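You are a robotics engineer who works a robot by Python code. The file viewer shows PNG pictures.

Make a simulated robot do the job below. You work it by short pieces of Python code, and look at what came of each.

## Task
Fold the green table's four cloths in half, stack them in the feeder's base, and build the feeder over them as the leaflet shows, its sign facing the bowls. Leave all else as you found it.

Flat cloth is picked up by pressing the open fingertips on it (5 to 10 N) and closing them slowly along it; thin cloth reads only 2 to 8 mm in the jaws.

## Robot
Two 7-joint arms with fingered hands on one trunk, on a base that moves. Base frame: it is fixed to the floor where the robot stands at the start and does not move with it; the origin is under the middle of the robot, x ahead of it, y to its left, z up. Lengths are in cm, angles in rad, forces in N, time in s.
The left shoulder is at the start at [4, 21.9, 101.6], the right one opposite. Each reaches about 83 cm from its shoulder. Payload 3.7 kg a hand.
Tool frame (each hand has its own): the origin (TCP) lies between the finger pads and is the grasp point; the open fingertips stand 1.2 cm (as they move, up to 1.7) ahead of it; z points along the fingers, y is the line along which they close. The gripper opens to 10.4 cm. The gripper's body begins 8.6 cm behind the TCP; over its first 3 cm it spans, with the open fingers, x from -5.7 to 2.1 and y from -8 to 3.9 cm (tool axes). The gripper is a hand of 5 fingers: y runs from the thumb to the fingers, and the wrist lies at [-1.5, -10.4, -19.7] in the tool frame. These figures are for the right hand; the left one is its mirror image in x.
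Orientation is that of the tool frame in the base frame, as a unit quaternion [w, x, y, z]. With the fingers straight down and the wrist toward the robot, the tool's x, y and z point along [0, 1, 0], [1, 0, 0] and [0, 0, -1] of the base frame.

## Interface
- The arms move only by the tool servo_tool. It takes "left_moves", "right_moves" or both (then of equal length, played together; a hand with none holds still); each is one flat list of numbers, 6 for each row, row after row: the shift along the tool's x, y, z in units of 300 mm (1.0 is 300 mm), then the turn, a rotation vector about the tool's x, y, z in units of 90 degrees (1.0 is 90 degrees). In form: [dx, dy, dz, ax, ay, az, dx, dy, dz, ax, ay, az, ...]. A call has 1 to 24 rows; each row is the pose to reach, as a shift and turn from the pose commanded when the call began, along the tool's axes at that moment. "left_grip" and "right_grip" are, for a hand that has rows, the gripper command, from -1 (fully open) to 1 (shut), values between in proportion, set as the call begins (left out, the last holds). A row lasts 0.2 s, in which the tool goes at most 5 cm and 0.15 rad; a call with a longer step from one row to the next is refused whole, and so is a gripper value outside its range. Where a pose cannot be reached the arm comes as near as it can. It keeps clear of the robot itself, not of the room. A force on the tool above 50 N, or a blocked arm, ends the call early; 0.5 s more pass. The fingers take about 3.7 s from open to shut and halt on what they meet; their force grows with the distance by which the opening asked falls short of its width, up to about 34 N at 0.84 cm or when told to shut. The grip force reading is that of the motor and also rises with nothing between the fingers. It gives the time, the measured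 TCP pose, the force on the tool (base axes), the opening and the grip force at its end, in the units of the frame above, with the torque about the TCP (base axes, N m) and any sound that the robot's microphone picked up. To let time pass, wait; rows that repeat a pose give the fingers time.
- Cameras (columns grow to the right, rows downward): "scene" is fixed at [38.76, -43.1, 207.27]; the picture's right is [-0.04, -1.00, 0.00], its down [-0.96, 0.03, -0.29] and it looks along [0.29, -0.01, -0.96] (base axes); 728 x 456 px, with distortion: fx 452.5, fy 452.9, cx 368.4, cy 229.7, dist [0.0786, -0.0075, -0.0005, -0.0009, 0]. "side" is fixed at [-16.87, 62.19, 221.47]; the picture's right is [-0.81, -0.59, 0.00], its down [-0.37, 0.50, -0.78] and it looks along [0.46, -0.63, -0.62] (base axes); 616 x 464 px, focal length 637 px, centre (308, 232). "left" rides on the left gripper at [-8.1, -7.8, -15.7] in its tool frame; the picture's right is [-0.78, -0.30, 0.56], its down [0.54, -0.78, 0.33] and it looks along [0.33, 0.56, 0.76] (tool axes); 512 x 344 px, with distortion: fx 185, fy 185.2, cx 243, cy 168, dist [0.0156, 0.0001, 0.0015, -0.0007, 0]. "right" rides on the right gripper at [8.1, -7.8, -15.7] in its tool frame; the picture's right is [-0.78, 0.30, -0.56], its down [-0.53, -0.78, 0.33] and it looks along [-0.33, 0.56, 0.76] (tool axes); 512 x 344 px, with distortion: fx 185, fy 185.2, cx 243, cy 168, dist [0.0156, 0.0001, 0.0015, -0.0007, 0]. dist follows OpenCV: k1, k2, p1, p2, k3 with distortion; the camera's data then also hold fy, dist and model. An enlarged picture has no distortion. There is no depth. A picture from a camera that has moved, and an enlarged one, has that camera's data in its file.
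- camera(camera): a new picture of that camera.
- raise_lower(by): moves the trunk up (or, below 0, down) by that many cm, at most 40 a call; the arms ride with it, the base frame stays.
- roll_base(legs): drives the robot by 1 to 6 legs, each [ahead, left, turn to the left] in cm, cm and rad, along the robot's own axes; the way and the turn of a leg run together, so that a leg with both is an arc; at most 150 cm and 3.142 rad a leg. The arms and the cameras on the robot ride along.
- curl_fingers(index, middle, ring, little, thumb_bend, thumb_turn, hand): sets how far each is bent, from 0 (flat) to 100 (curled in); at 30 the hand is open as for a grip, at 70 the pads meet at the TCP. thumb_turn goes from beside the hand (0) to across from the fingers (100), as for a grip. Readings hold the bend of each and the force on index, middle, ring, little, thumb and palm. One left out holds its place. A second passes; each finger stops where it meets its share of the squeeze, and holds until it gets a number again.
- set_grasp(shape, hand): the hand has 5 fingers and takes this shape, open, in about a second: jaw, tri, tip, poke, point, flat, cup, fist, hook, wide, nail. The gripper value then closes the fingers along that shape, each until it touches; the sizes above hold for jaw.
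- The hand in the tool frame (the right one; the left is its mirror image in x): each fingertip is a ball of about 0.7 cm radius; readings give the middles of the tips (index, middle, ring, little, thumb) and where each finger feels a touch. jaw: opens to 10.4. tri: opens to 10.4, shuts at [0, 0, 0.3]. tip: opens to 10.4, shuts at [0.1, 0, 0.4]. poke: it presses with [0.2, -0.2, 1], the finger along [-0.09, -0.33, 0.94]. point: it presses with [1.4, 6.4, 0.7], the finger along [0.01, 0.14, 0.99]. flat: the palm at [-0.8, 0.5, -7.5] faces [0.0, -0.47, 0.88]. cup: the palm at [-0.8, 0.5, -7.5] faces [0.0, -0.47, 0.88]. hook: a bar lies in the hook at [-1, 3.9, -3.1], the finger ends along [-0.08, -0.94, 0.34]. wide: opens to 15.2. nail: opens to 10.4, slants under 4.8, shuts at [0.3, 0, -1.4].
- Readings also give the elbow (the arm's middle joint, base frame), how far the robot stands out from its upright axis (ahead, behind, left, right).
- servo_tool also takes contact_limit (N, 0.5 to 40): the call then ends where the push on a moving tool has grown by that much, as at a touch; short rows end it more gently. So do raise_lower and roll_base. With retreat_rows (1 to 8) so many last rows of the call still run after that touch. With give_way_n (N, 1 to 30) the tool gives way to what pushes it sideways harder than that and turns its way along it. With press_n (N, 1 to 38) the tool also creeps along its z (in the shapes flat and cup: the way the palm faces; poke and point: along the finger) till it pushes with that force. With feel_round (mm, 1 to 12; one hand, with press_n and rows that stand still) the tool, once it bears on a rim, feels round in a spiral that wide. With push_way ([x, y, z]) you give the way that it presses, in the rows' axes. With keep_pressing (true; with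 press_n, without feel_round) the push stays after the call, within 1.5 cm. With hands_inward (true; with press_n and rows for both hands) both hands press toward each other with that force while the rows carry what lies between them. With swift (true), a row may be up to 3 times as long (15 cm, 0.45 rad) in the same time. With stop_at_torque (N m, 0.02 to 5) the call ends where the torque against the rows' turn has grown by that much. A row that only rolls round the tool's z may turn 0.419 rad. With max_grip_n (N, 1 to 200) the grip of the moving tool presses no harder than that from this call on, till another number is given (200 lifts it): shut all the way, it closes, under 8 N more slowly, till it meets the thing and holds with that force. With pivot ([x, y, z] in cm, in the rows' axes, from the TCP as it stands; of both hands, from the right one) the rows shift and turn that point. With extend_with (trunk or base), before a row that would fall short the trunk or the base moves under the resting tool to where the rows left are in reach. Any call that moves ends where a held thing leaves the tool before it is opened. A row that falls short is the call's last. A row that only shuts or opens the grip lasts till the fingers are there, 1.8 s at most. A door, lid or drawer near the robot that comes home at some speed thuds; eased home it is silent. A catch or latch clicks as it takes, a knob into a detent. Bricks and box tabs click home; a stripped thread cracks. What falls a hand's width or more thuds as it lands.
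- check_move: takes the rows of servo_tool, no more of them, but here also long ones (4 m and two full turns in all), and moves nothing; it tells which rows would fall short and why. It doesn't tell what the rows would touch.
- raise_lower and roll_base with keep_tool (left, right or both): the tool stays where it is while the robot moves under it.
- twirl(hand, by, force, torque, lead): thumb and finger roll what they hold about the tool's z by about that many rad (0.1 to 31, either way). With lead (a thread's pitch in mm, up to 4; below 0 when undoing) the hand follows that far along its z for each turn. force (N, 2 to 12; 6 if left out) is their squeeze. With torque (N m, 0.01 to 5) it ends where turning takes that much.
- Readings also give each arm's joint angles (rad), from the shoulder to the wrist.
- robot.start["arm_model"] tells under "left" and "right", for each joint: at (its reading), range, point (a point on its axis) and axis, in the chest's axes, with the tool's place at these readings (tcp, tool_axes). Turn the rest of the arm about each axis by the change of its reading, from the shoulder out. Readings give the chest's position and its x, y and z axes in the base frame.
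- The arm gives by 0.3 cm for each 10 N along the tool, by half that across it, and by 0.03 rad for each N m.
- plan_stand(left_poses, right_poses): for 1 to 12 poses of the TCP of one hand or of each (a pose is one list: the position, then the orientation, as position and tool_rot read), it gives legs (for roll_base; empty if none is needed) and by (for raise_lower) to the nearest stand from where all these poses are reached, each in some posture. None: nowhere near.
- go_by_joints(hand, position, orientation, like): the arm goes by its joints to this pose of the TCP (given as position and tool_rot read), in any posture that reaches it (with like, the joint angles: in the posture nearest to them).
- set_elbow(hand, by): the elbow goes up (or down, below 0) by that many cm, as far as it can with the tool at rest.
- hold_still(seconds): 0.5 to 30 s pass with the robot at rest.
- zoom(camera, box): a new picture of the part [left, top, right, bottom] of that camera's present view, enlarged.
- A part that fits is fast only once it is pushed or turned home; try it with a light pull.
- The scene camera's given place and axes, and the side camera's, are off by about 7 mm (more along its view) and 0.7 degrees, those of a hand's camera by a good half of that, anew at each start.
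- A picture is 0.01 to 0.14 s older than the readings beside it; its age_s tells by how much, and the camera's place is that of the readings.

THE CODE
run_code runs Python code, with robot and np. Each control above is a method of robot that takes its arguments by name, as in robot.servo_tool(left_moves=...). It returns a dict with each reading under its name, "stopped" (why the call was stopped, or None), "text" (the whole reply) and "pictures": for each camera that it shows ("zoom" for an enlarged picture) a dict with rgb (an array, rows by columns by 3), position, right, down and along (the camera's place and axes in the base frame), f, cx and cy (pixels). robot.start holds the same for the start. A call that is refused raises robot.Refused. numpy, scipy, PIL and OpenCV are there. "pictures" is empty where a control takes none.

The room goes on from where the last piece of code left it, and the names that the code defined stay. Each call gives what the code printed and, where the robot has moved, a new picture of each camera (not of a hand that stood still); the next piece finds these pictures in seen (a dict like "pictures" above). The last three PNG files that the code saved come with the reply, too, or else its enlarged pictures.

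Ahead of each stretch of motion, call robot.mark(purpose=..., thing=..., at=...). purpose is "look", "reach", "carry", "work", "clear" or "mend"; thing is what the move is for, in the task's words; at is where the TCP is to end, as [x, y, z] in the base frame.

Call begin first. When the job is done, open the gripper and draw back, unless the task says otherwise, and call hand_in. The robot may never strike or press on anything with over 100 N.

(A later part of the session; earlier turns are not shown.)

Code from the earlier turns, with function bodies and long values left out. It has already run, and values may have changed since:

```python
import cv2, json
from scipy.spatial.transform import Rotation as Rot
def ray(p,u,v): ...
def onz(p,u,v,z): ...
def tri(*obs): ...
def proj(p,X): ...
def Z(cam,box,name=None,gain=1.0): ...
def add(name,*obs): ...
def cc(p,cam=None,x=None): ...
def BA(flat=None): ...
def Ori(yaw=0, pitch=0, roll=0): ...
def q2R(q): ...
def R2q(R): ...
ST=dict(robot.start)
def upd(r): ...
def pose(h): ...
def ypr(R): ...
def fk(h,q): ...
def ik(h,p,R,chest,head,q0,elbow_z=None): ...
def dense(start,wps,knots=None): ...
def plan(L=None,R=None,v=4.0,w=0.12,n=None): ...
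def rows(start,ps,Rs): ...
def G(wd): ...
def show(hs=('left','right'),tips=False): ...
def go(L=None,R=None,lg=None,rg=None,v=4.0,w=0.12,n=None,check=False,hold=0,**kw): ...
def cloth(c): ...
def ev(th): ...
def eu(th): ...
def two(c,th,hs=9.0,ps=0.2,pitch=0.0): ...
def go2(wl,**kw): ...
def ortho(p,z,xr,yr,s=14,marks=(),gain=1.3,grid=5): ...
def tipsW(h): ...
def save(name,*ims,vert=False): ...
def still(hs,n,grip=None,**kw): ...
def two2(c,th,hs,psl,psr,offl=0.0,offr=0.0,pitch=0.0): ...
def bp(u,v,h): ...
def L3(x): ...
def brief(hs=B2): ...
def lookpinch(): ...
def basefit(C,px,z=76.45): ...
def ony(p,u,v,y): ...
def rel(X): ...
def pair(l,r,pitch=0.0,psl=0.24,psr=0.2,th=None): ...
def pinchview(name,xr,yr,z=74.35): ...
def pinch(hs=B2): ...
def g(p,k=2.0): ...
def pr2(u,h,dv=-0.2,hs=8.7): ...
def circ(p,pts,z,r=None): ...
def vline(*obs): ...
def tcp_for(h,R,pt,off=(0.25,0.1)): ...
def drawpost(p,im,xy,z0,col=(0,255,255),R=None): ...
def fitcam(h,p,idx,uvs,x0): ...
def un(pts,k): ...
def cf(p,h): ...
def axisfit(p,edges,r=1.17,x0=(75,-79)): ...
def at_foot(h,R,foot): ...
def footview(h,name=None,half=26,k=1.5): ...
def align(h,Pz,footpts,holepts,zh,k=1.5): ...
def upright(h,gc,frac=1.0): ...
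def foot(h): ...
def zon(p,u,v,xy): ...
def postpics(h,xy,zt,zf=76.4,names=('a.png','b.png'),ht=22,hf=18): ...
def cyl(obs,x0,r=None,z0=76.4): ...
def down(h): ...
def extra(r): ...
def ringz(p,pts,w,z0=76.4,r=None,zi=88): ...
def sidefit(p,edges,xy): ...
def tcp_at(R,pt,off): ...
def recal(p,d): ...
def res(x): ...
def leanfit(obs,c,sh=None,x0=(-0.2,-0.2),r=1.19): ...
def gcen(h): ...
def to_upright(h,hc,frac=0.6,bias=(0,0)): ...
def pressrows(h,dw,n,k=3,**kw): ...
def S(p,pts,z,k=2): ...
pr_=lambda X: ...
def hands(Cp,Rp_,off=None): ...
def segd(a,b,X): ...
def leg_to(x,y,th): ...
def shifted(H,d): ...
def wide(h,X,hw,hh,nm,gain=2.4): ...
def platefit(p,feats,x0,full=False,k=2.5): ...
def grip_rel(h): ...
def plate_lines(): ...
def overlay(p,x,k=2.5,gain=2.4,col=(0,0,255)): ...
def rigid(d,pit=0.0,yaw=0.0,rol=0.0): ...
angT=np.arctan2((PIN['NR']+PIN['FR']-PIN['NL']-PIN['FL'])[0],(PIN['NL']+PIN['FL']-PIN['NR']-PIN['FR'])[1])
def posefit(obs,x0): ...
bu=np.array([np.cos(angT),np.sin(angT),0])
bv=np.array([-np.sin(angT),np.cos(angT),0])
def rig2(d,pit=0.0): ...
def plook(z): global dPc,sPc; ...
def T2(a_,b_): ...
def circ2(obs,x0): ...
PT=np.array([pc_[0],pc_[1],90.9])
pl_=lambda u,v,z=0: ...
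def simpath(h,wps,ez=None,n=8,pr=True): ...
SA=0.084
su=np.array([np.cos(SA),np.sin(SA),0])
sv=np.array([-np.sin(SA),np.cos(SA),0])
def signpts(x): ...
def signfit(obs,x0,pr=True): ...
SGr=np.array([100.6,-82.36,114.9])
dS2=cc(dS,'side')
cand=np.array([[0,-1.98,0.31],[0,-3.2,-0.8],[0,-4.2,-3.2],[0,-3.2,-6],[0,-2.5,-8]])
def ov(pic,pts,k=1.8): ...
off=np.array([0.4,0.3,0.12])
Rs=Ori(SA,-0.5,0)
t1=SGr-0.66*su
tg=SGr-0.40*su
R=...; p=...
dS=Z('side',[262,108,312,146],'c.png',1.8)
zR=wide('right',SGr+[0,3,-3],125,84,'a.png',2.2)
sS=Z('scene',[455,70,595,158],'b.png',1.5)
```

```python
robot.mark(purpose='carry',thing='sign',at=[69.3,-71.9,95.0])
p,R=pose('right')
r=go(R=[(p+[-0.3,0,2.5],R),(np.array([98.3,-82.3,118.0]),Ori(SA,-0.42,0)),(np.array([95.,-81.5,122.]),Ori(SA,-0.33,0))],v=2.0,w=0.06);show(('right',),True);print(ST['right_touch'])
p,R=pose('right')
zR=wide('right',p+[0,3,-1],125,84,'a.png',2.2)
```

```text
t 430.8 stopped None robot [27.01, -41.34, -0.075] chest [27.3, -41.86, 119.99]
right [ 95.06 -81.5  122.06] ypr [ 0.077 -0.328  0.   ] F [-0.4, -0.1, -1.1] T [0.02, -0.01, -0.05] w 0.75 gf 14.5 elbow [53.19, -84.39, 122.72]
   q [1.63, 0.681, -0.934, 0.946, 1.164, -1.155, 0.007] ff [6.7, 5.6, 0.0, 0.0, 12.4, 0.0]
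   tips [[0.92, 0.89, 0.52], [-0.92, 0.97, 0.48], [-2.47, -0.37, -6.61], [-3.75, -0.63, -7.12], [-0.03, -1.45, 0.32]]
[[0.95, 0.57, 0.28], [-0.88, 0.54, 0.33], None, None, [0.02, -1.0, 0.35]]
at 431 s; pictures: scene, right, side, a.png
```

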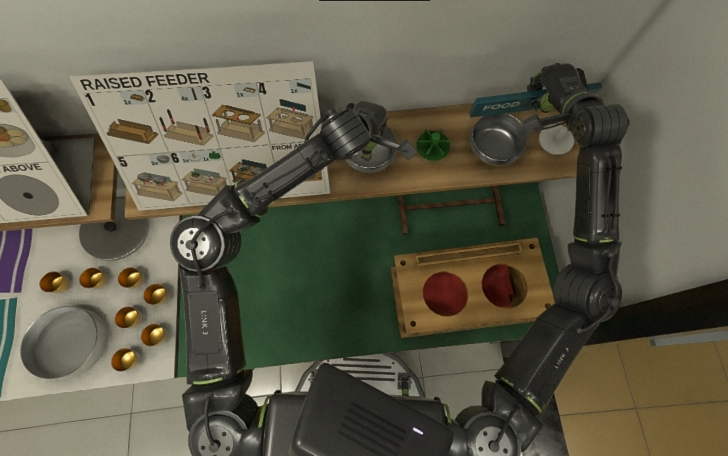

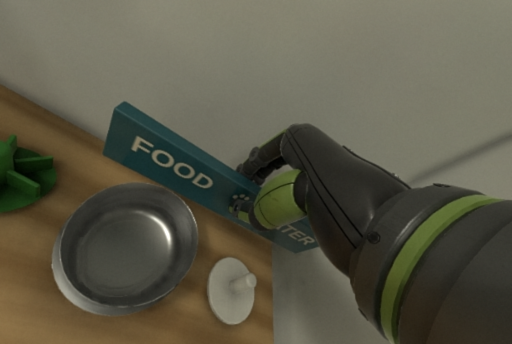

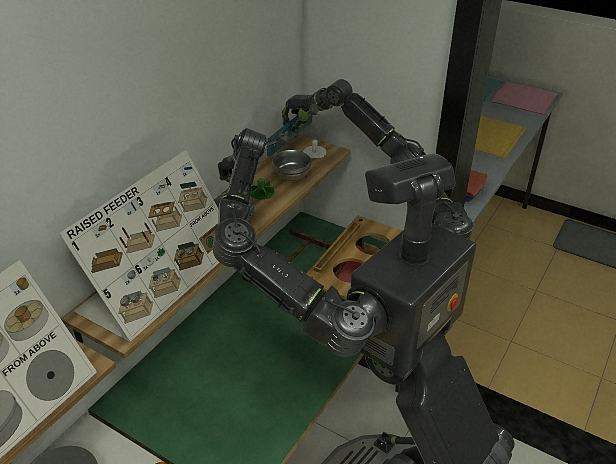

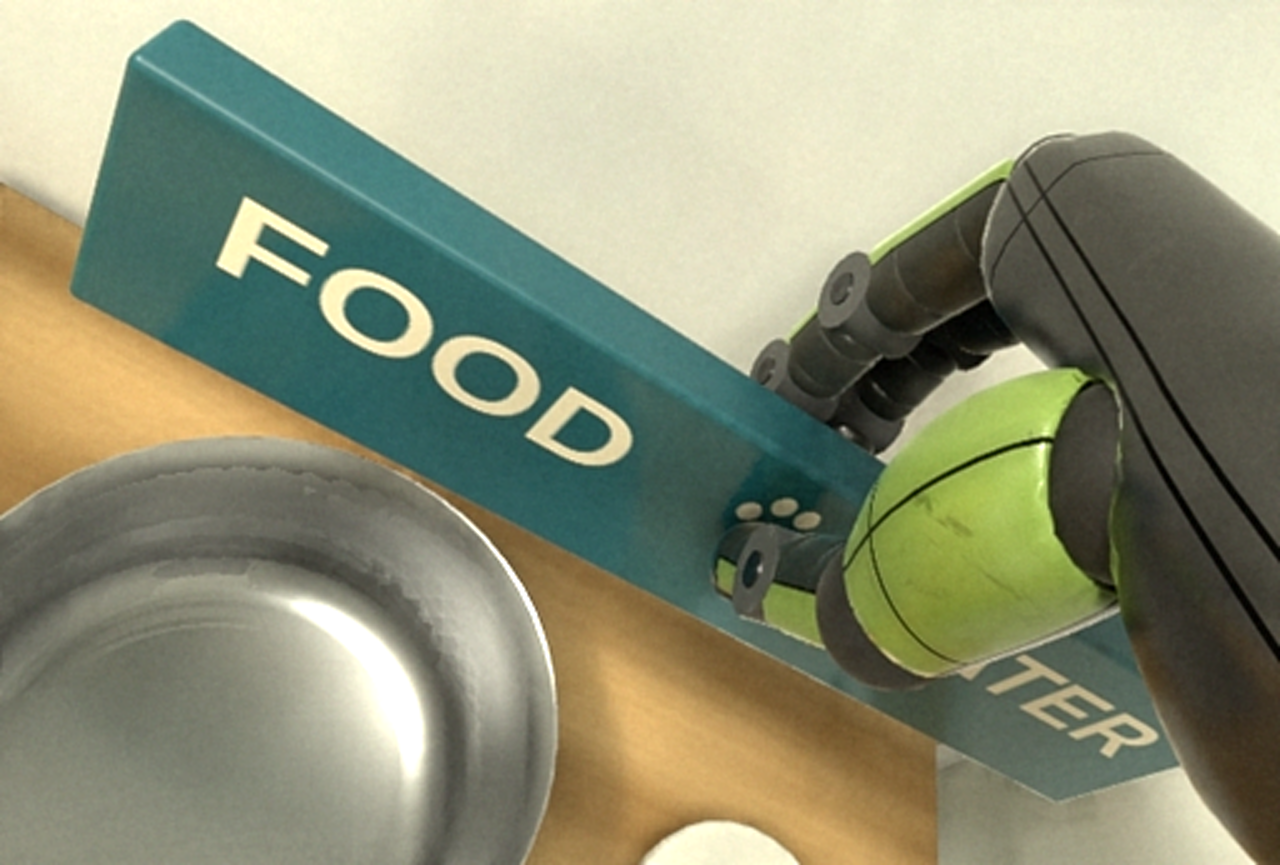

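```python
p,R=pose('right')
xs=signfit([(zR,2.5,{'TNL':(131,55),'TFL':(183,16),'BNR':(1057,802),'BNL':(69,292)},1)],np.array([*(p+[0,0,1.8]),SA,-0.05,0]))
Rsg=Rot.from_euler('ZYX',xs[3:6])
relR=R.inv()*Rsg;relB=R.inv().apply(xs[:3]+Rsg.apply([0,0,-6])-p);print(relB)
def sign_tcp(B,Rw):
    Rt=Rw*relR.inv();return B-Rt.apply(relB),Rt
offR=np.array([-0.4,-0.3,-0.12])
pt,Rt=sign_tcp(pl_(7.71,0,4.0)+offR,Rot.from_euler('z',angT));print(pt,ypr(Rt))
wR=[(np.array([82,-77.5,121.]),Ori(0.09,-0.28,0)),(np.array([71.5,-73,113.]),Rt),(pt+[0,0,4],Rt),(pt,Rt)]
o=simpath('right',wR,n=2)
```

```text
[ 94.6   -81.555 123.905   0.102  -0.095  -0.004] res [-0.2 -0.   0.2 -0.1 -0.1 -0.   0.1  0.1]
[-0.032 -1.228  3.943]
[ 69.621 -71.851  98.9  ] [ 0.069 -0.233  0.002]
[ 88.5 -79.5 121.5] e 0.0 elb [ 49.4 -88.7 120.8] wr [ 72.8 -82.3 137.2] q [ 1.54  0.88 -0.92  1.36  1.18 -1.25  0.23]
[ 82.  -77.5 121. ] e 0.0 elb [ 45.4 -91.4 120.2] wr [ 66.7 -80.4 137.1] q [ 1.5   1.03 -0.9   1.67  1.22 -1.33  0.39]
[ 76.8 -75.2 117. ] e 0.0 elb [ 41.3 -93.4 119.2] wr [ 61.8 -78.  133.4] q [ 1.41  1.17 -0.91  1.95  1.21 -1.31  0.58]
[ 71.5 -73.  113. ] e 0.0 elb [ 37.4 -94.6 118.9] wr [ 56.9 -75.6 129.8] q [ 1.33  1.3  -0.93  2.2   1.17 -1.28  0.75]
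[ 70.6 -72.4 107.9] e 0.0 elb [ 35.5 -95.  118.3] wr [ 56.  -75.  124.7] q [ 1.21  1.36 -0.99  2.29  1.04 -1.16  0.84]
[ 69.6 -71.9 102.9] e 0.0 elb [ 34.4 -95.1 117.6] wr [ 55.  -74.4 119.7] q [ 1.09  1.39 -1.07  2.34  0.85 -1.05  0.95]
[ 69.6 -71.9 100.9] e 0.0 elb [ 34.3 -95.1 117.2] wr [ 55.  -74.4 117.7] q [ 1.04  1.39 -1.1   2.34  0.78 -1.01  0.98]
[ 69.6 -71.9  98.9] e 0.0 elb [ 34.2 -95.1 116.7] wr [ 55.  -74.4 115.7] q [ 0.99  1.38 -1.13  2.33  0.7  -0.97  1.02]
at 431 s; pictures: none, as the robot has not moved
```

```python
r=go(R=wR,v=3.2,w=0.08);show(('right',),True);print(ST['right_touch'])
p,R=pose('right')
zR=wide('right',p+[0,3,-4],135,91,'a.png',2.0)
sS=cc(Z('scene',[395,215,555,315],'b.png',1.7),'scene');dS=cc(Z('side',[300,190,400,280],'c.png',2.0),'side')
```

```text
t 435.1 stopped None robot [27.01, -41.34, -0.075] chest [27.12, -41.88, 120.06]
right [ 69.62 -71.97  98.86] ypr [ 0.071 -0.231  0.002] F [-0.5, 0.2, -0.9] T [-0.03, -0.01, -0.06] w 0.74 gf 14.6 elbow [34.01, -95.01, 116.52]
   q [0.997, 1.374, -1.121, 2.321, 0.709, -0.981, 1.002] ff [7.1, 5.3, 0.1, 0.1, 12.4, 0.0]
   tips [[0.89, 0.98, 0.44], [-0.92, 0.97, 0.48], [-2.47, -0.37, -6.61], [-3.75, -0.63, -7.12], [0.08, -1.51, 0.31]]
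[[0.88, 0.49, 0.29], [-0.88, 0.52, 0.31], None, None, [0.07, -1.02, 0.44]]
at 435 s; pictures: scene, right, side, a.png, b.png, c.png
```

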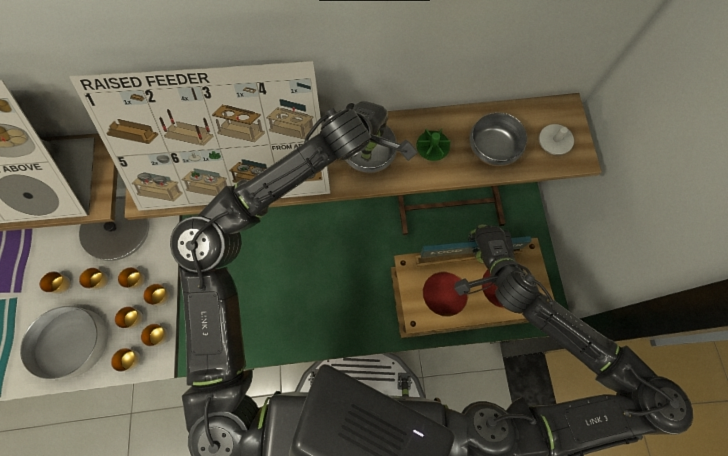

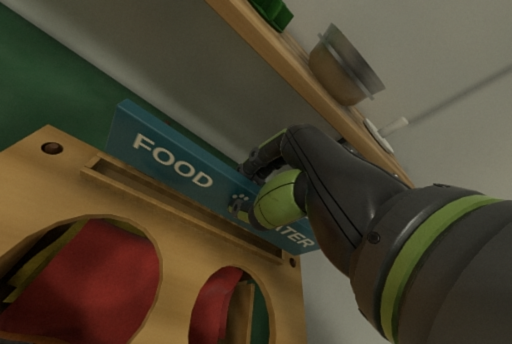

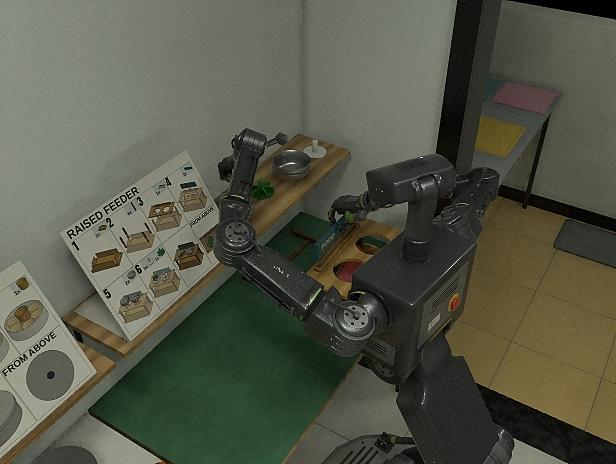

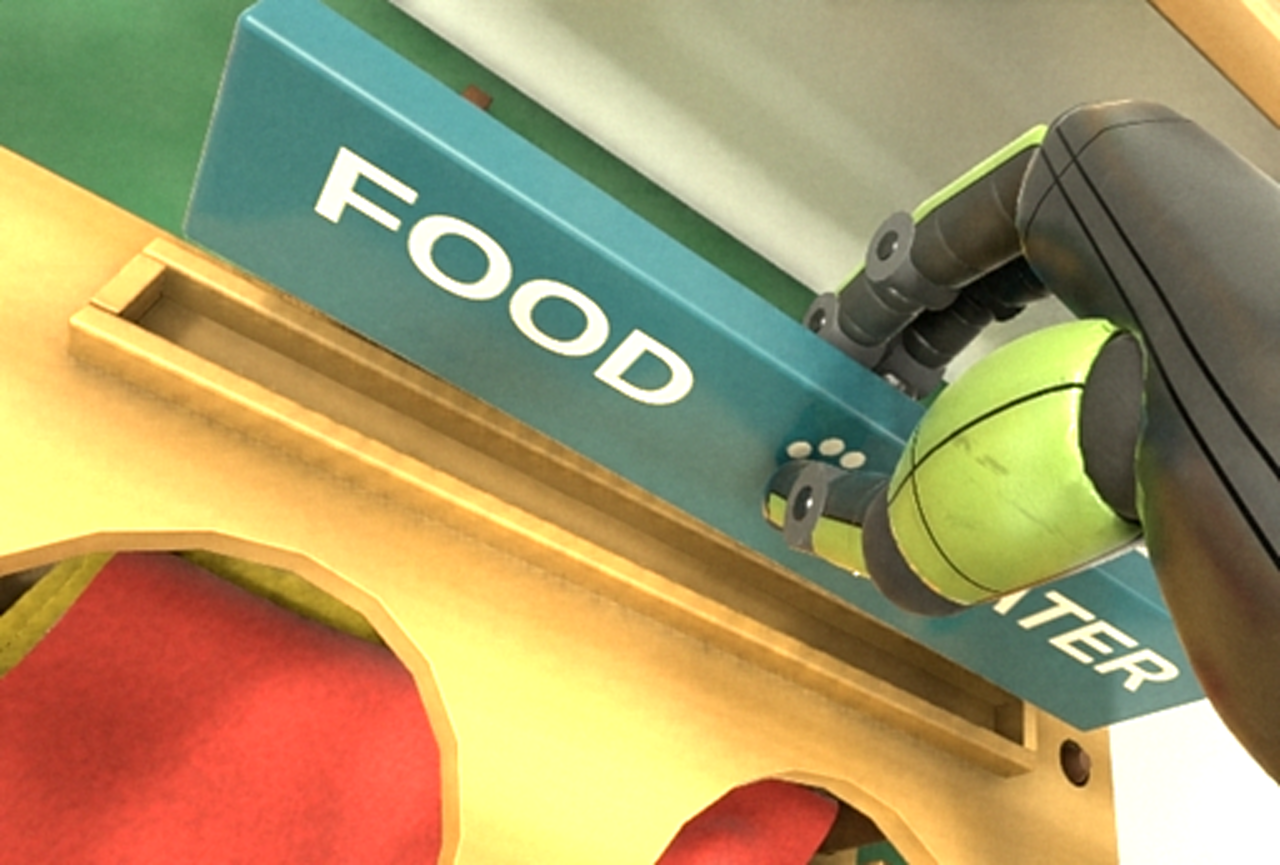

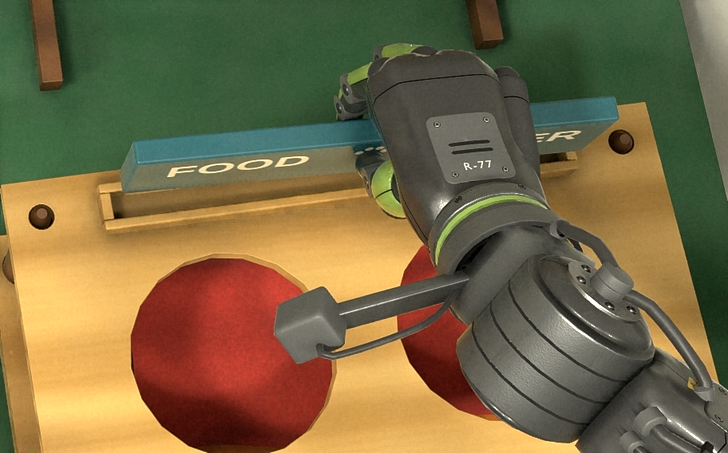

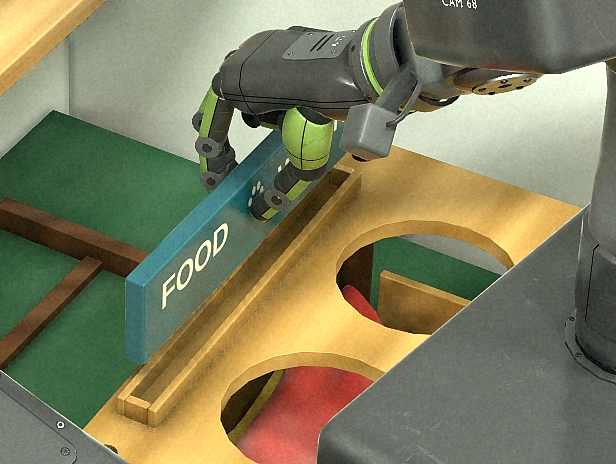

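```python
zR=wide('right',p+[0,3,-3],135,91,'a.png',1.35)
for nm,uv in [('iNL',(117,315)),('iFL',(168,266))]: pass
d1=cc(Z('side',[312,232,342,274],'c.png',1.9),'side')
s1=cc(Z('scene',[412,240,442,266],'b.png',1.6),'scene')
print(d1['rgb'].shape,s1['rgb'].shape)
```

```text
(464, 616, 3) (453, 728, 3)
at 435 s; pictures: a.png, c.png, b.png
```

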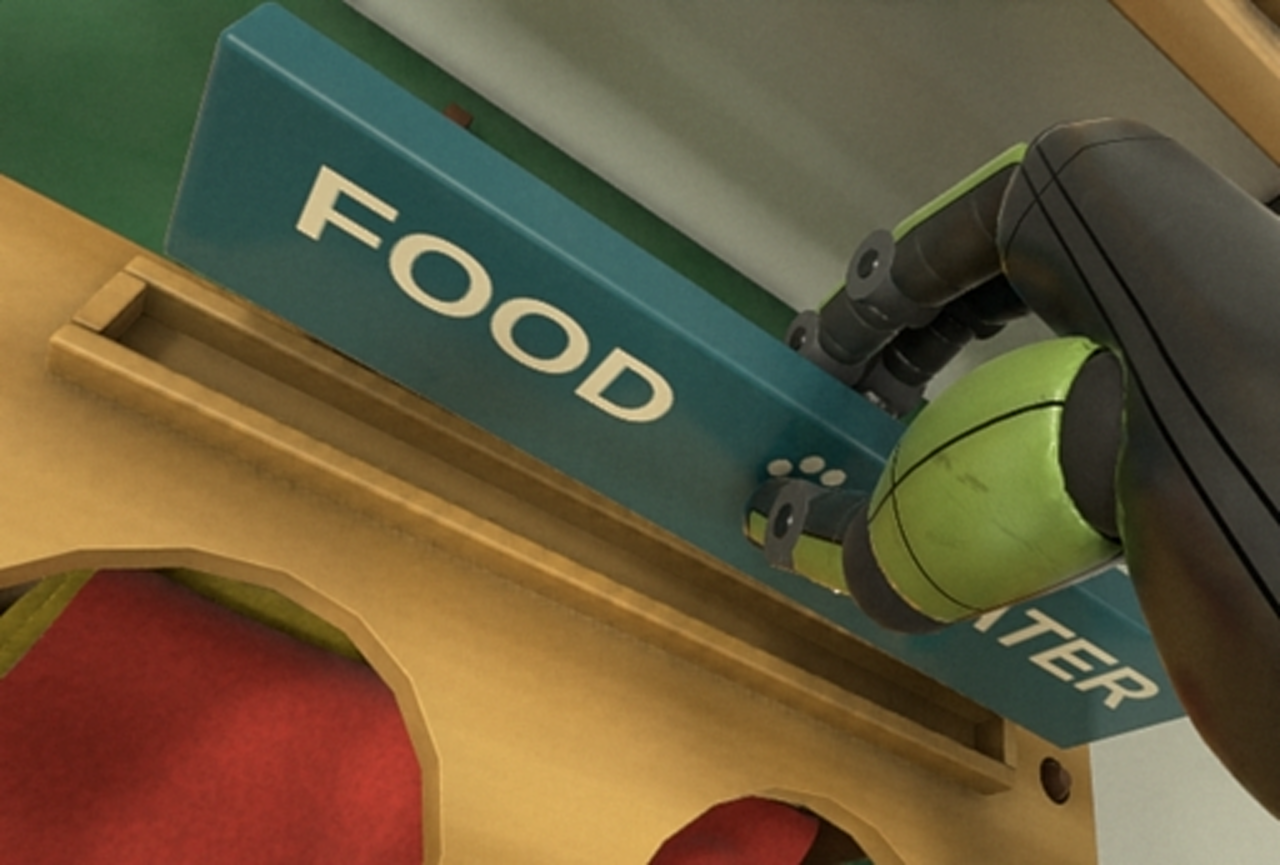

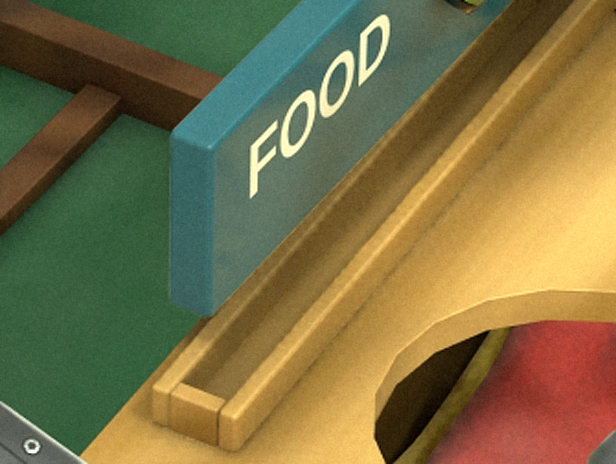

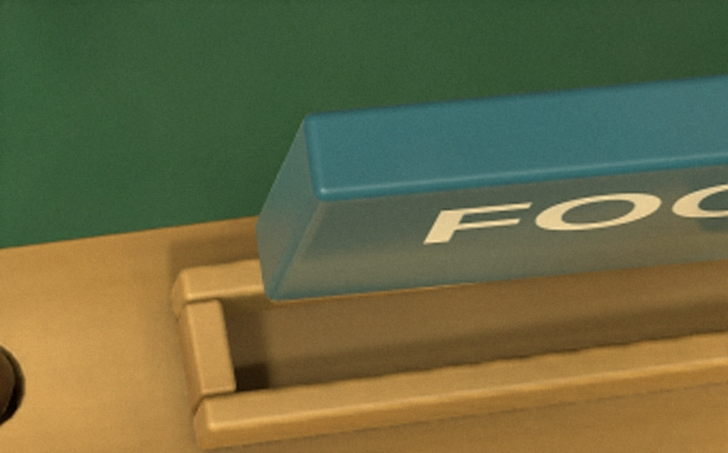

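```python
def uv_(X): return np.array([(X-PT)@bu,(X-PT)@bv,X[2]-PT[2]]).round(2)
print('fixed cams')
for nm,a,b in [('TNL',(320,197),(211,152)),('TFL',(307,114),(170,134)),('BNL',(268,303),(212,320)),('BFL',(255,225),(168,300)),('iNL',(236,390),(227,402)),('iFL',(221,298),(180,381))]:
    X,e=tri((s1,*a),(d1,*b));print(nm,uv_(X),e)
print('hand cam')
xs=signfit([(zR,2.5,{'TNL':(222,35),'TFL':(272,-2),'BNR':(1064,750),'BNL':(163,254)},1)],np.array([*(p+[0,0,1.8]),SA,-0.05,0]))
P=signpts(xs)
for k in P: print(k,uv_(P[k]))
for z in (91.8,92.0,92.2):
    print(z,[ (nm,uv_(S(zR,[uv],z,2.5)[0])[:2]) for nm,uv in [('iNL',(98,334)),('iFL',(148,285)),('iNR',(1004,764)),('iFR',(1003,719)),('oNL',(50,338)),('oNR',(1013,786))]])
```

```text
fixed cams
TNL [ 7.43 12.63  9.56] [0.04, 0.04]
TFL [ 8.71 12.63  9.66] [0.06, 0.06]
BNL [ 7.36 12.71  3.66] [0.01, 0.01]
BFL [ 8.65 12.76  3.83] [0.08, 0.08]
iNL [ 6.63 13.07  1.23] [0.02, 0.02]
iFL [ 8.13 13.08  1.35] [0.03, 0.03]
hand cam
[ 69.254 -72.082 100.78    0.073  -0.009   0.01 ] res [ 0.1 -0.1  0.1  0.7  0.3 -0.1 -0.4 -0.6]
TNL [ 6.83 12.37 10.  ]
TFL [ 8.07 12.34 10.01]
TFR [  7.54 -13.25   9.76]
TNR [  6.29 -13.22   9.75]
BNL [ 6.88 12.43  4.  ]
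BNR [  6.34 -13.17   3.75]
BFL [ 8.13 12.4   4.01]
BFR [  7.59 -13.19   3.76]
91.8 [('iNL', array([ 6.44, 12.99])), ('iFL', array([ 7.99, 13.  ])), ('iNR', array([  6.65, -13.63])), ('iFR', array([  8.06, -13.59])), ('oNL', array([ 5.92, 13.55])), ('oNR', array([  6.12, -14.02]))]
92.0 [('iNL', array([ 6.34, 12.94])), ('iFL', array([ 7.87, 12.95])), ('iNR', array([  6.55, -13.42])), ('iFR', array([  7.93, -13.38])), ('oNL', array([ 5.82, 13.49])), ('oNR', array([  6.02, -13.81]))]
92.2 [('iNL', array([ 6.23, 12.89])), ('iFL', array([ 7.75, 12.9 ])), ('iNR', array([  6.44, -13.21])), ('iFR', array([  7.81, -13.17])), ('oNL', array([ 5.71, 13.43])), ('oNR', array([  5.92, -13.6 ]))]
at 435 s; pictures: none, as the robot has not moved
```

```python
s2=cc(Z('scene',[506,230,538,256],'b.png',1.6),'scene')
d2=cc(Z('side',[342,204,372,230],'c.png',1.9),'side')
z2=cf(Z('right',[255,215,335,275]),'right');save('a.png',cv2.resize(g(z2,1.8),None,fx=2,fy=2,interpolation=cv2.INTER_CUBIC))
```

```text
at 435 s; pictures: b.png, c.png, a.png
```

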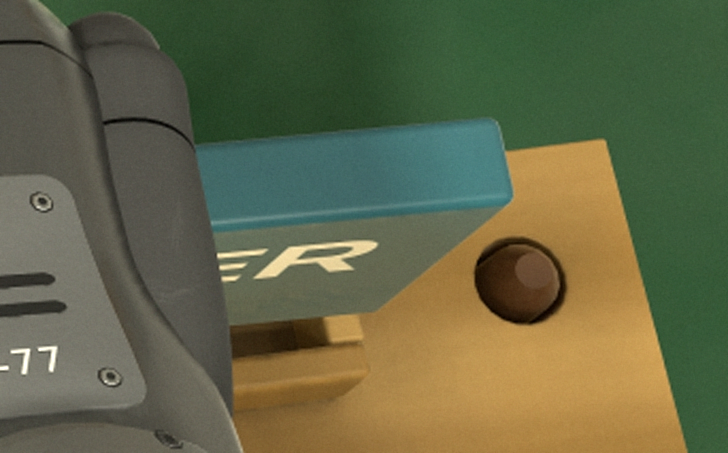

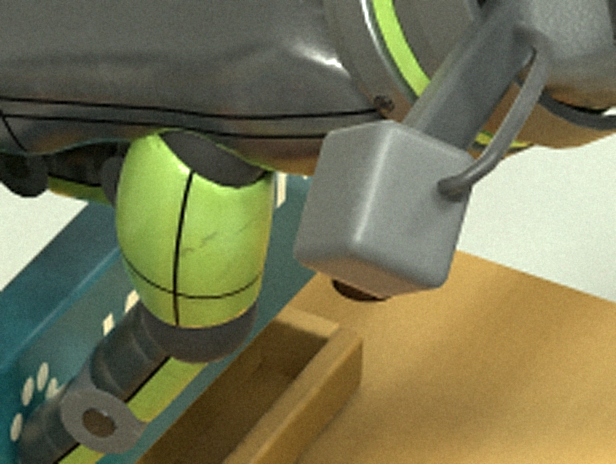

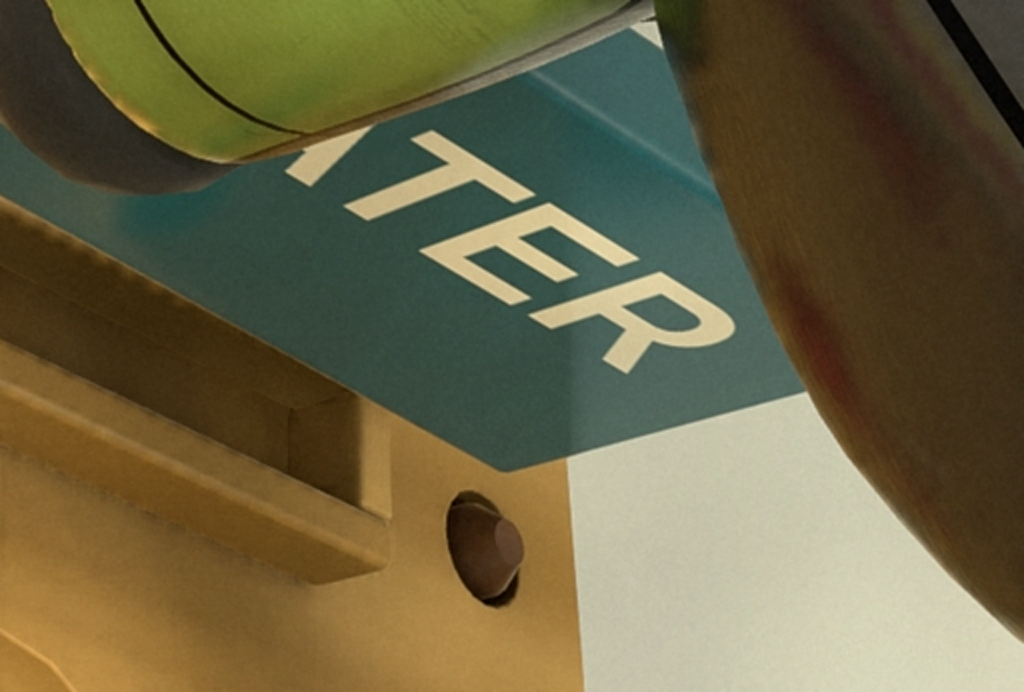

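```python
xf=signfit([(s1,1,{'TNL':(320,197),'TFL':(305,113),'BNL':(268,303)},1),(d1,1,{'TNL':(211,152),'TFL':(170,132),'BNL':(212,320),'BFL':(168,300)},1),(s2,1,{'TFR':(499,116),'TNR':(515,202),'BNR':(375,313)},1)],xs)
P=signpts(xf)
for k in P: print(k,uv_(P[k]))
for nm,a,b in [('iNR',(329,344),(328,341)),('oNR',(368,369),(363,338))]:
    X,e=tri((s2,*a),(d2,*b));print(nm,uv_(X),e)
print(uv_(onz(s2,329,344,92.15)),uv_(onz(d2,328,341,92.15)),uv_(onz(d2,277,319,92.15)))
for z in (92.0,92.15): print([uv_(x) for x in S(z2,[(360,508),(357,393),(387,567)],z,2)])
```

```text
[ 69.615 -71.737 100.712   0.059  -0.     -0.008] res [-3.1 -2.4  0.7  0.8  4.7 -4.3  1.8 -2.5  3.8  1.9  0.4 -3.5  6.2  0.8 -6.8  4.7 -5.6 -1.6  5.6 -1.3]
TNL [ 7.4  12.68  9.71]
TFL [ 8.65 12.64  9.71]
TFR [  7.75 -12.94   9.92]
TNR [  6.5  -12.9    9.91]
BNL [ 7.39 12.63  3.71]
BNR [  6.5  -12.95   3.92]
BFL [ 8.64 12.59  3.71]
BFR [  7.75 -12.99   3.92]
iNR [  6.74 -13.05   1.22] [0.01, 0.01]
oNR [  6.24 -13.63   1.12] [0.02, 0.02]
[  6.72 -13.05   1.25] [  6.74 -13.02   1.25] [  8.01 -13.16   1.25]
[array([  6.56, -13.44,   1.1 ]), array([  8.02, -13.4 ,   1.1 ]), array([  6.  , -13.92,   1.1 ])]
[array([  6.48, -13.29,   1.25]), array([  7.93, -13.24,   1.25]), array([  5.92, -13.77,   1.25])]
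at 435 s; pictures: none, as the robot has not moved
```

```python
dH=0.32*bu+0.2*bv
def sh(pic,d): q=dict(pic);q['position']=np.array(pic['position'])+d;return q
obs=[(s1,1,{'TNL':(320,197),'TFL':(305,113),'BNL':(268,303)},.25),(d1,1,{'TNL':(211,152),'TFL':(170,132),'BNL':(212,320),'BFL':(168,300)},.4),(s2,1,{'TFR':(499,116),'TNR':(515,202),'BNR':(375,313)},.25),
 (sh(zR,dH),2.5,{'TNL':(222,35),'TFL':(272,-2),'BNL':(163,254)},1),(sh(z2,dH),2,{'BNR':(507,474)},0.4)]
xj=signfit(obs,xs);P=signpts(xj)
for k in P: print(k,uv_(P[k]))
# side camera: bottom edge of sign
print([uv_(zon(d2,u,v,P['BNR'][:2])) for u,v in [(312,272)]])
Lc=pl_(7.38,13.07,1.25);Rc_=pl_(7.48,-13.05,1.25);slotC=(Lc+Rc_)/2;slotA=np.arctan2(-(Lc-Rc_)[0],(Lc-Rc_)[1]);print(slotC,slotA)
```

```text
[ 69.64  -71.724 100.689   0.06   -0.001  -0.005] res [-1.  -0.8 -0.  -0.   0.7 -1.4  0.5 -1.2  1.3  0.6 -0.3 -1.4  2.   0.3 -2.4  0.9 -2.1 -0.7  0.4 -0.7 -0.3 -0.3 -0.4  1.3  0.9 -0.6  0.7  1.3]
TNL [ 7.41 12.69  9.73]
TFL [ 8.66 12.65  9.73]
TFR [  7.79 -12.93   9.85]
TNR [  6.54 -12.89   9.85]
BNL [ 7.41 12.66  3.73]
BNR [  6.55 -12.92   3.85]
BFL [ 8.66 12.62  3.73]
BFR [  7.8  -12.96   3.85]
[array([  7.03, -12.69,   3.16])]
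[ 69.459 -71.61   92.15 ] 0.0977513573657369
at 435 s; pictures: none, as the robot has not moved
```

```python
p,R=pose('right')
Bc=xj[:3]+Rot.from_euler('ZYX',xj[3:6]).apply([0,0,-6])
dR=Rot.from_euler('z',0.034)
Bt=Bc-0.15*bu+0.17*bv+[0,0,-2.05]
Bh=Bc-dH
pn=Bt-dH+dR.apply(p-Bh);Rn=dR*R
r=go(R=[(pn,Rn)],v=0.7,w=0.02);show(('right',));print(pn,ypr(Rn))
p,R=pose('right')
zR=wide('right',p+[0,3,-3],135,91,'a.png',1.35)
d1=cc(Z('side',[312,236,342,278],'c.png',1.9),'side')
s1=cc(Z('scene',[412,240,442,266]),'scene');s2=cc(Z('scene',[502,230,534,256]),'scene');save('b.png',g(s1,1.6),g(s2,1.6))
```

```text
t 436.4 stopped None robot [27.01, -41.34, -0.075] chest [27.12, -41.88, 120.06]
right [ 69.42 -71.84  96.86] ypr [ 0.1   -0.23   0.005] F [-0.6, 0.1, -0.9] T [-0.02, -0.03, -0.05] w 0.74 gf 14.0 elbow [33.7, -95.0, 116.2]
   q [0.946, 1.377, -1.145, 2.306, 0.651, -0.909, 1.005] ff [7.1, 5.2, 0.1, 0.0, 12.2, 0.0]
[ 69.454 -71.806  96.81 ] [ 0.105 -0.231  0.002]
at 436 s; pictures: scene, right, side, a.png, c.png, b.png
```

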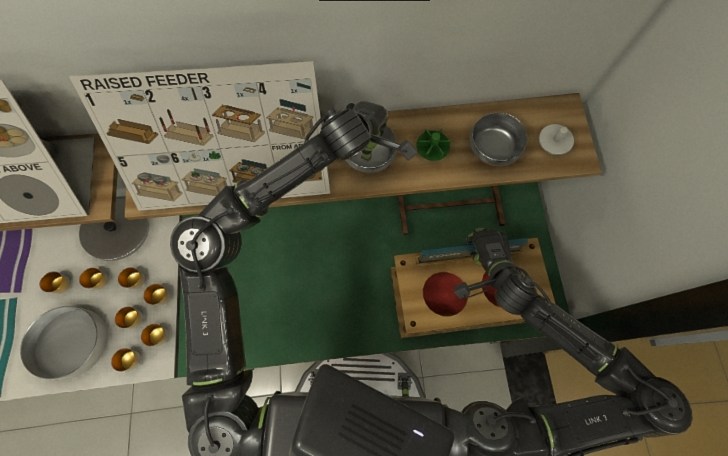

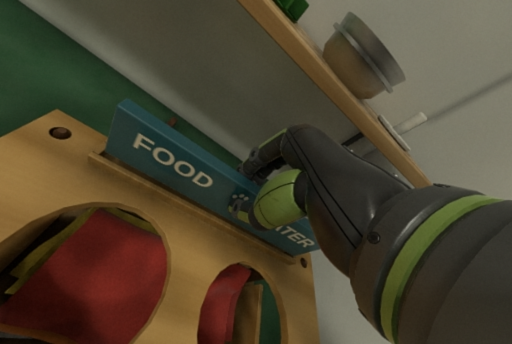

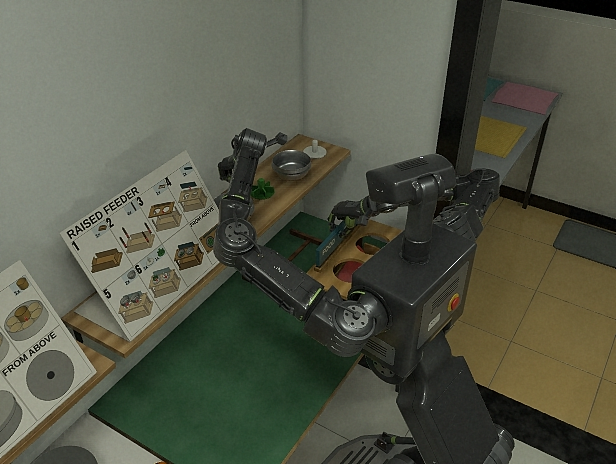

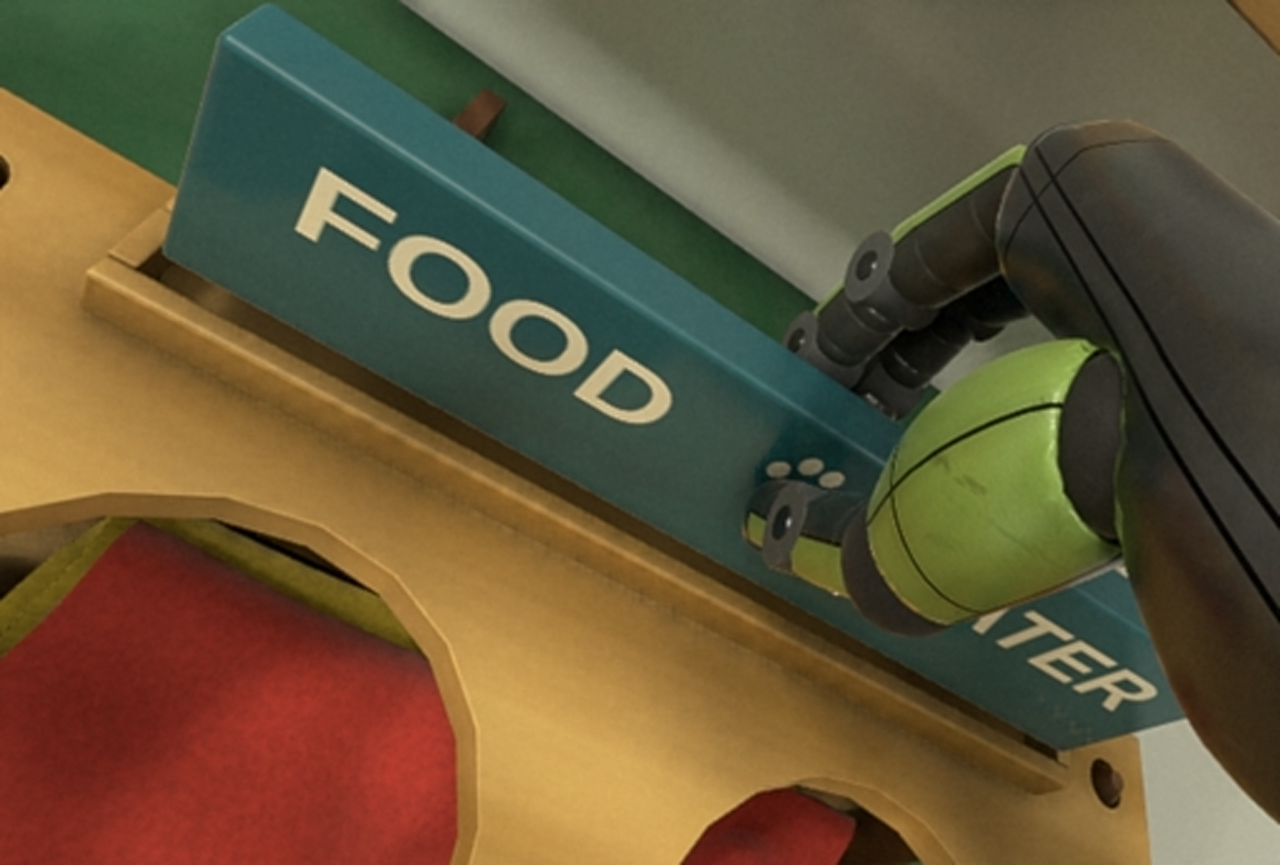

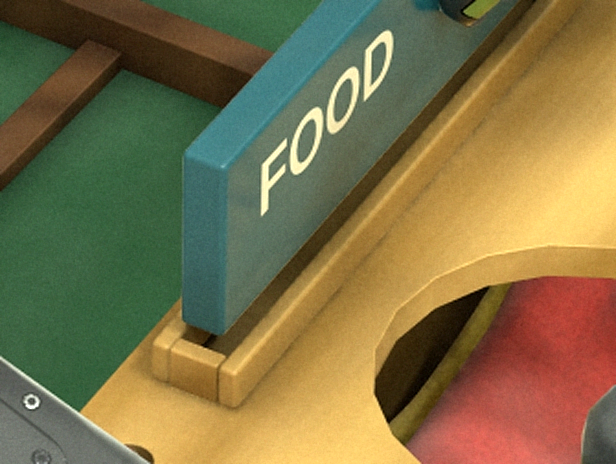

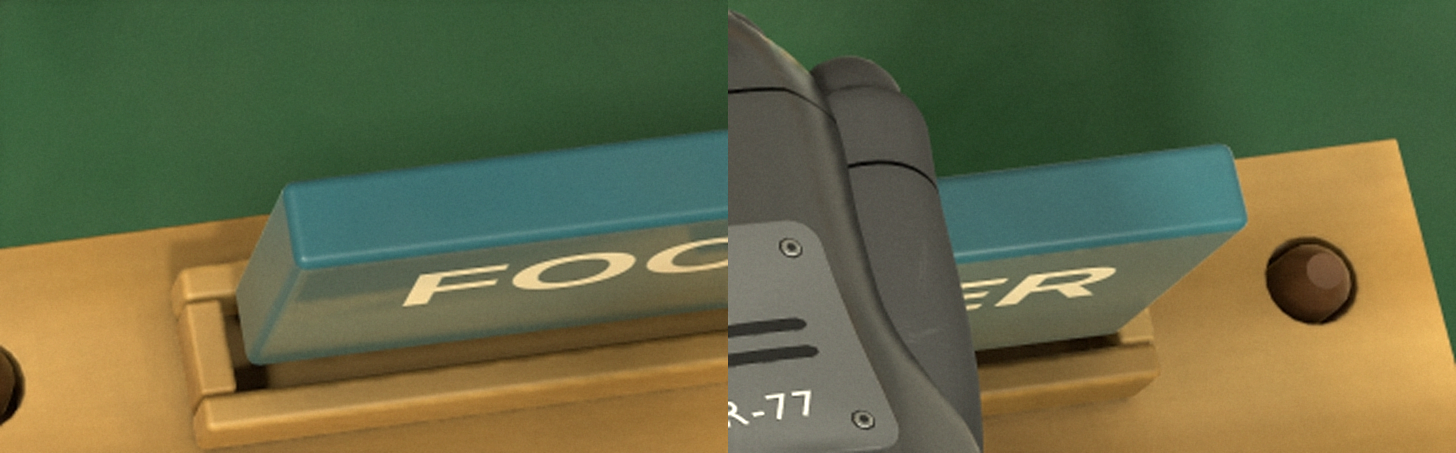

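```python
obs=[(s1,1,{'TNL':(298,267),'TFL':(283,185),'BNL':(247,366)},.25),(d1,1,{'TNL':(224,170),'TFL':(183,150),'BNL':(225,338),'BFL':(182,319)},.4),(s2,1,{'TFR':(503,143),'TNR':(521,226),'BNR':(388,333)},.25),
 (sh(zR,dH),2.5,{'TNL':(221,37),'TFL':(272,0),'BNL':(162,256),'BNR':(1062,752)},1)]
xj=signfit(obs,xj);P=signpts(xj)
for k in P: print(k,uv_(P[k]))
print(uv_(tri((s1,236,390),(d1,226,358))[0]),uv_(tri((s1,247,366),(d1,225,338))[0]),uv_(onz(s2,391,346,92.13)))
print([uv_(x) for x in S(sh(zR,dH),[(134,267),(1055,762)],92.15,2.5)])
```

```text
[ 69.489 -71.603  98.69    0.09    0.     -0.001] res [-0.  -1.   0.4 -0.4  1.5 -0.9  0.8 -0.4  1.4  1.6 -0.1 -1.3  1.5  0.3 -2.3  0.8 -2.  -0.4 -0.3 -0.  -0.  -0.6 -0.6  1.   1.  -0.9  1.4  0.9]
TNL [ 6.89 12.82  7.77]
TFL [ 8.14 12.81  7.77]
TFR [  8.03 -12.79   7.81]
TNR [  6.78 -12.78   7.81]
BNL [ 6.89 12.81  1.77]
BNR [  6.78 -12.79   1.81]
BFL [ 8.14 12.8   1.77]
BFR [  8.03 -12.8    1.81]
[ 6.65 13.07  1.21] [ 6.84 12.9   1.75] [  6.69 -13.03   1.23]
[array([ 6.63, 13.15,  1.25]), array([  6.74, -12.97,   1.25])]
at 436 s; pictures: none, as the robot has not moved
```

```python
p,R=pose('right');Rn=Rot.from_euler('z',0.007)*R
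r=go(R=[(p-0.02*bu+[0,0,-0.4],Rn),(p-0.02*bu+[0,0,-2.15],Rn)],v=0.3,w=0.02,contact_limit=3);show(('right',),True)
p2,R=pose('right');print(p2-p)
zR=wide('right',p2+[0,3,-3],135,91,'a.png',1.35)
d1=cc(Z('side',[312,236,342,278],'c.png',1.9),'side')
s1=cc(Z('scene',[412,240,442,266]),'scene');s2=cc(Z('scene',[502,230,534,256]),'scene');save('b.png',g(s1,1.6),g(s2,1.6))
print(r['text'][:300])
```

```text
STOPPED stopped in row 7 (right hand): the force on the tool changed by as much as was asked; the commanded pose now lies on the row's line, as far along as the tool got
t 438.3 stopped stopped in row 7 (right hand): the force on the tool changed by as much as was asked; the commanded pose now lies on the row's line, as far along as the tool got robot [27.01, -41.34, -0.075] chest [27.12, -41.89, 120.06]
right [ 69.41 -71.77  95.74] ypr [ 0.109 -0.229  0.006] F [-1.1, 0.1, -1.1] T [-0.02, 0.0, -0.06] w 0.82 gf 14.4 elbow [33.69, -94.9, 115.79]
   q [0.918, 1.37, -1.155, 2.293, 0.618, -0.887, 1.014] ff [7.3, 5.6, 0.1, 0.0, 13.3, 0.0]
   tips [[0.77, 1.0, 0.47], [-0.82, 0.94, 0.26], [-2.47, -0.37, -6.61], [-3.75, -0.63, -7.12], [0.06, -1.45, 0.32]]
[-0.01  0.07 -1.12]
time_s: 438.3
left_position: [85.93, -47.47, 121.0]
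left_tool_rot: [0.0, 0.82, 0.573, 0.0]
left_wrist_force: [-0.7, -0.1, 0.3]
left_wrist_torque: [0.02, -0.06, 0.04]
left_width: 4.74
left_grip_force: 0.2
left_shape: tri
left_bend: [52.0, 52.0, 95.0, 96.0, 51.0, 100.0]
left_finger forces: [0.1, 0.0,
at 438 s; pictures: scene, right, side, a.png, c.png, b.png
```

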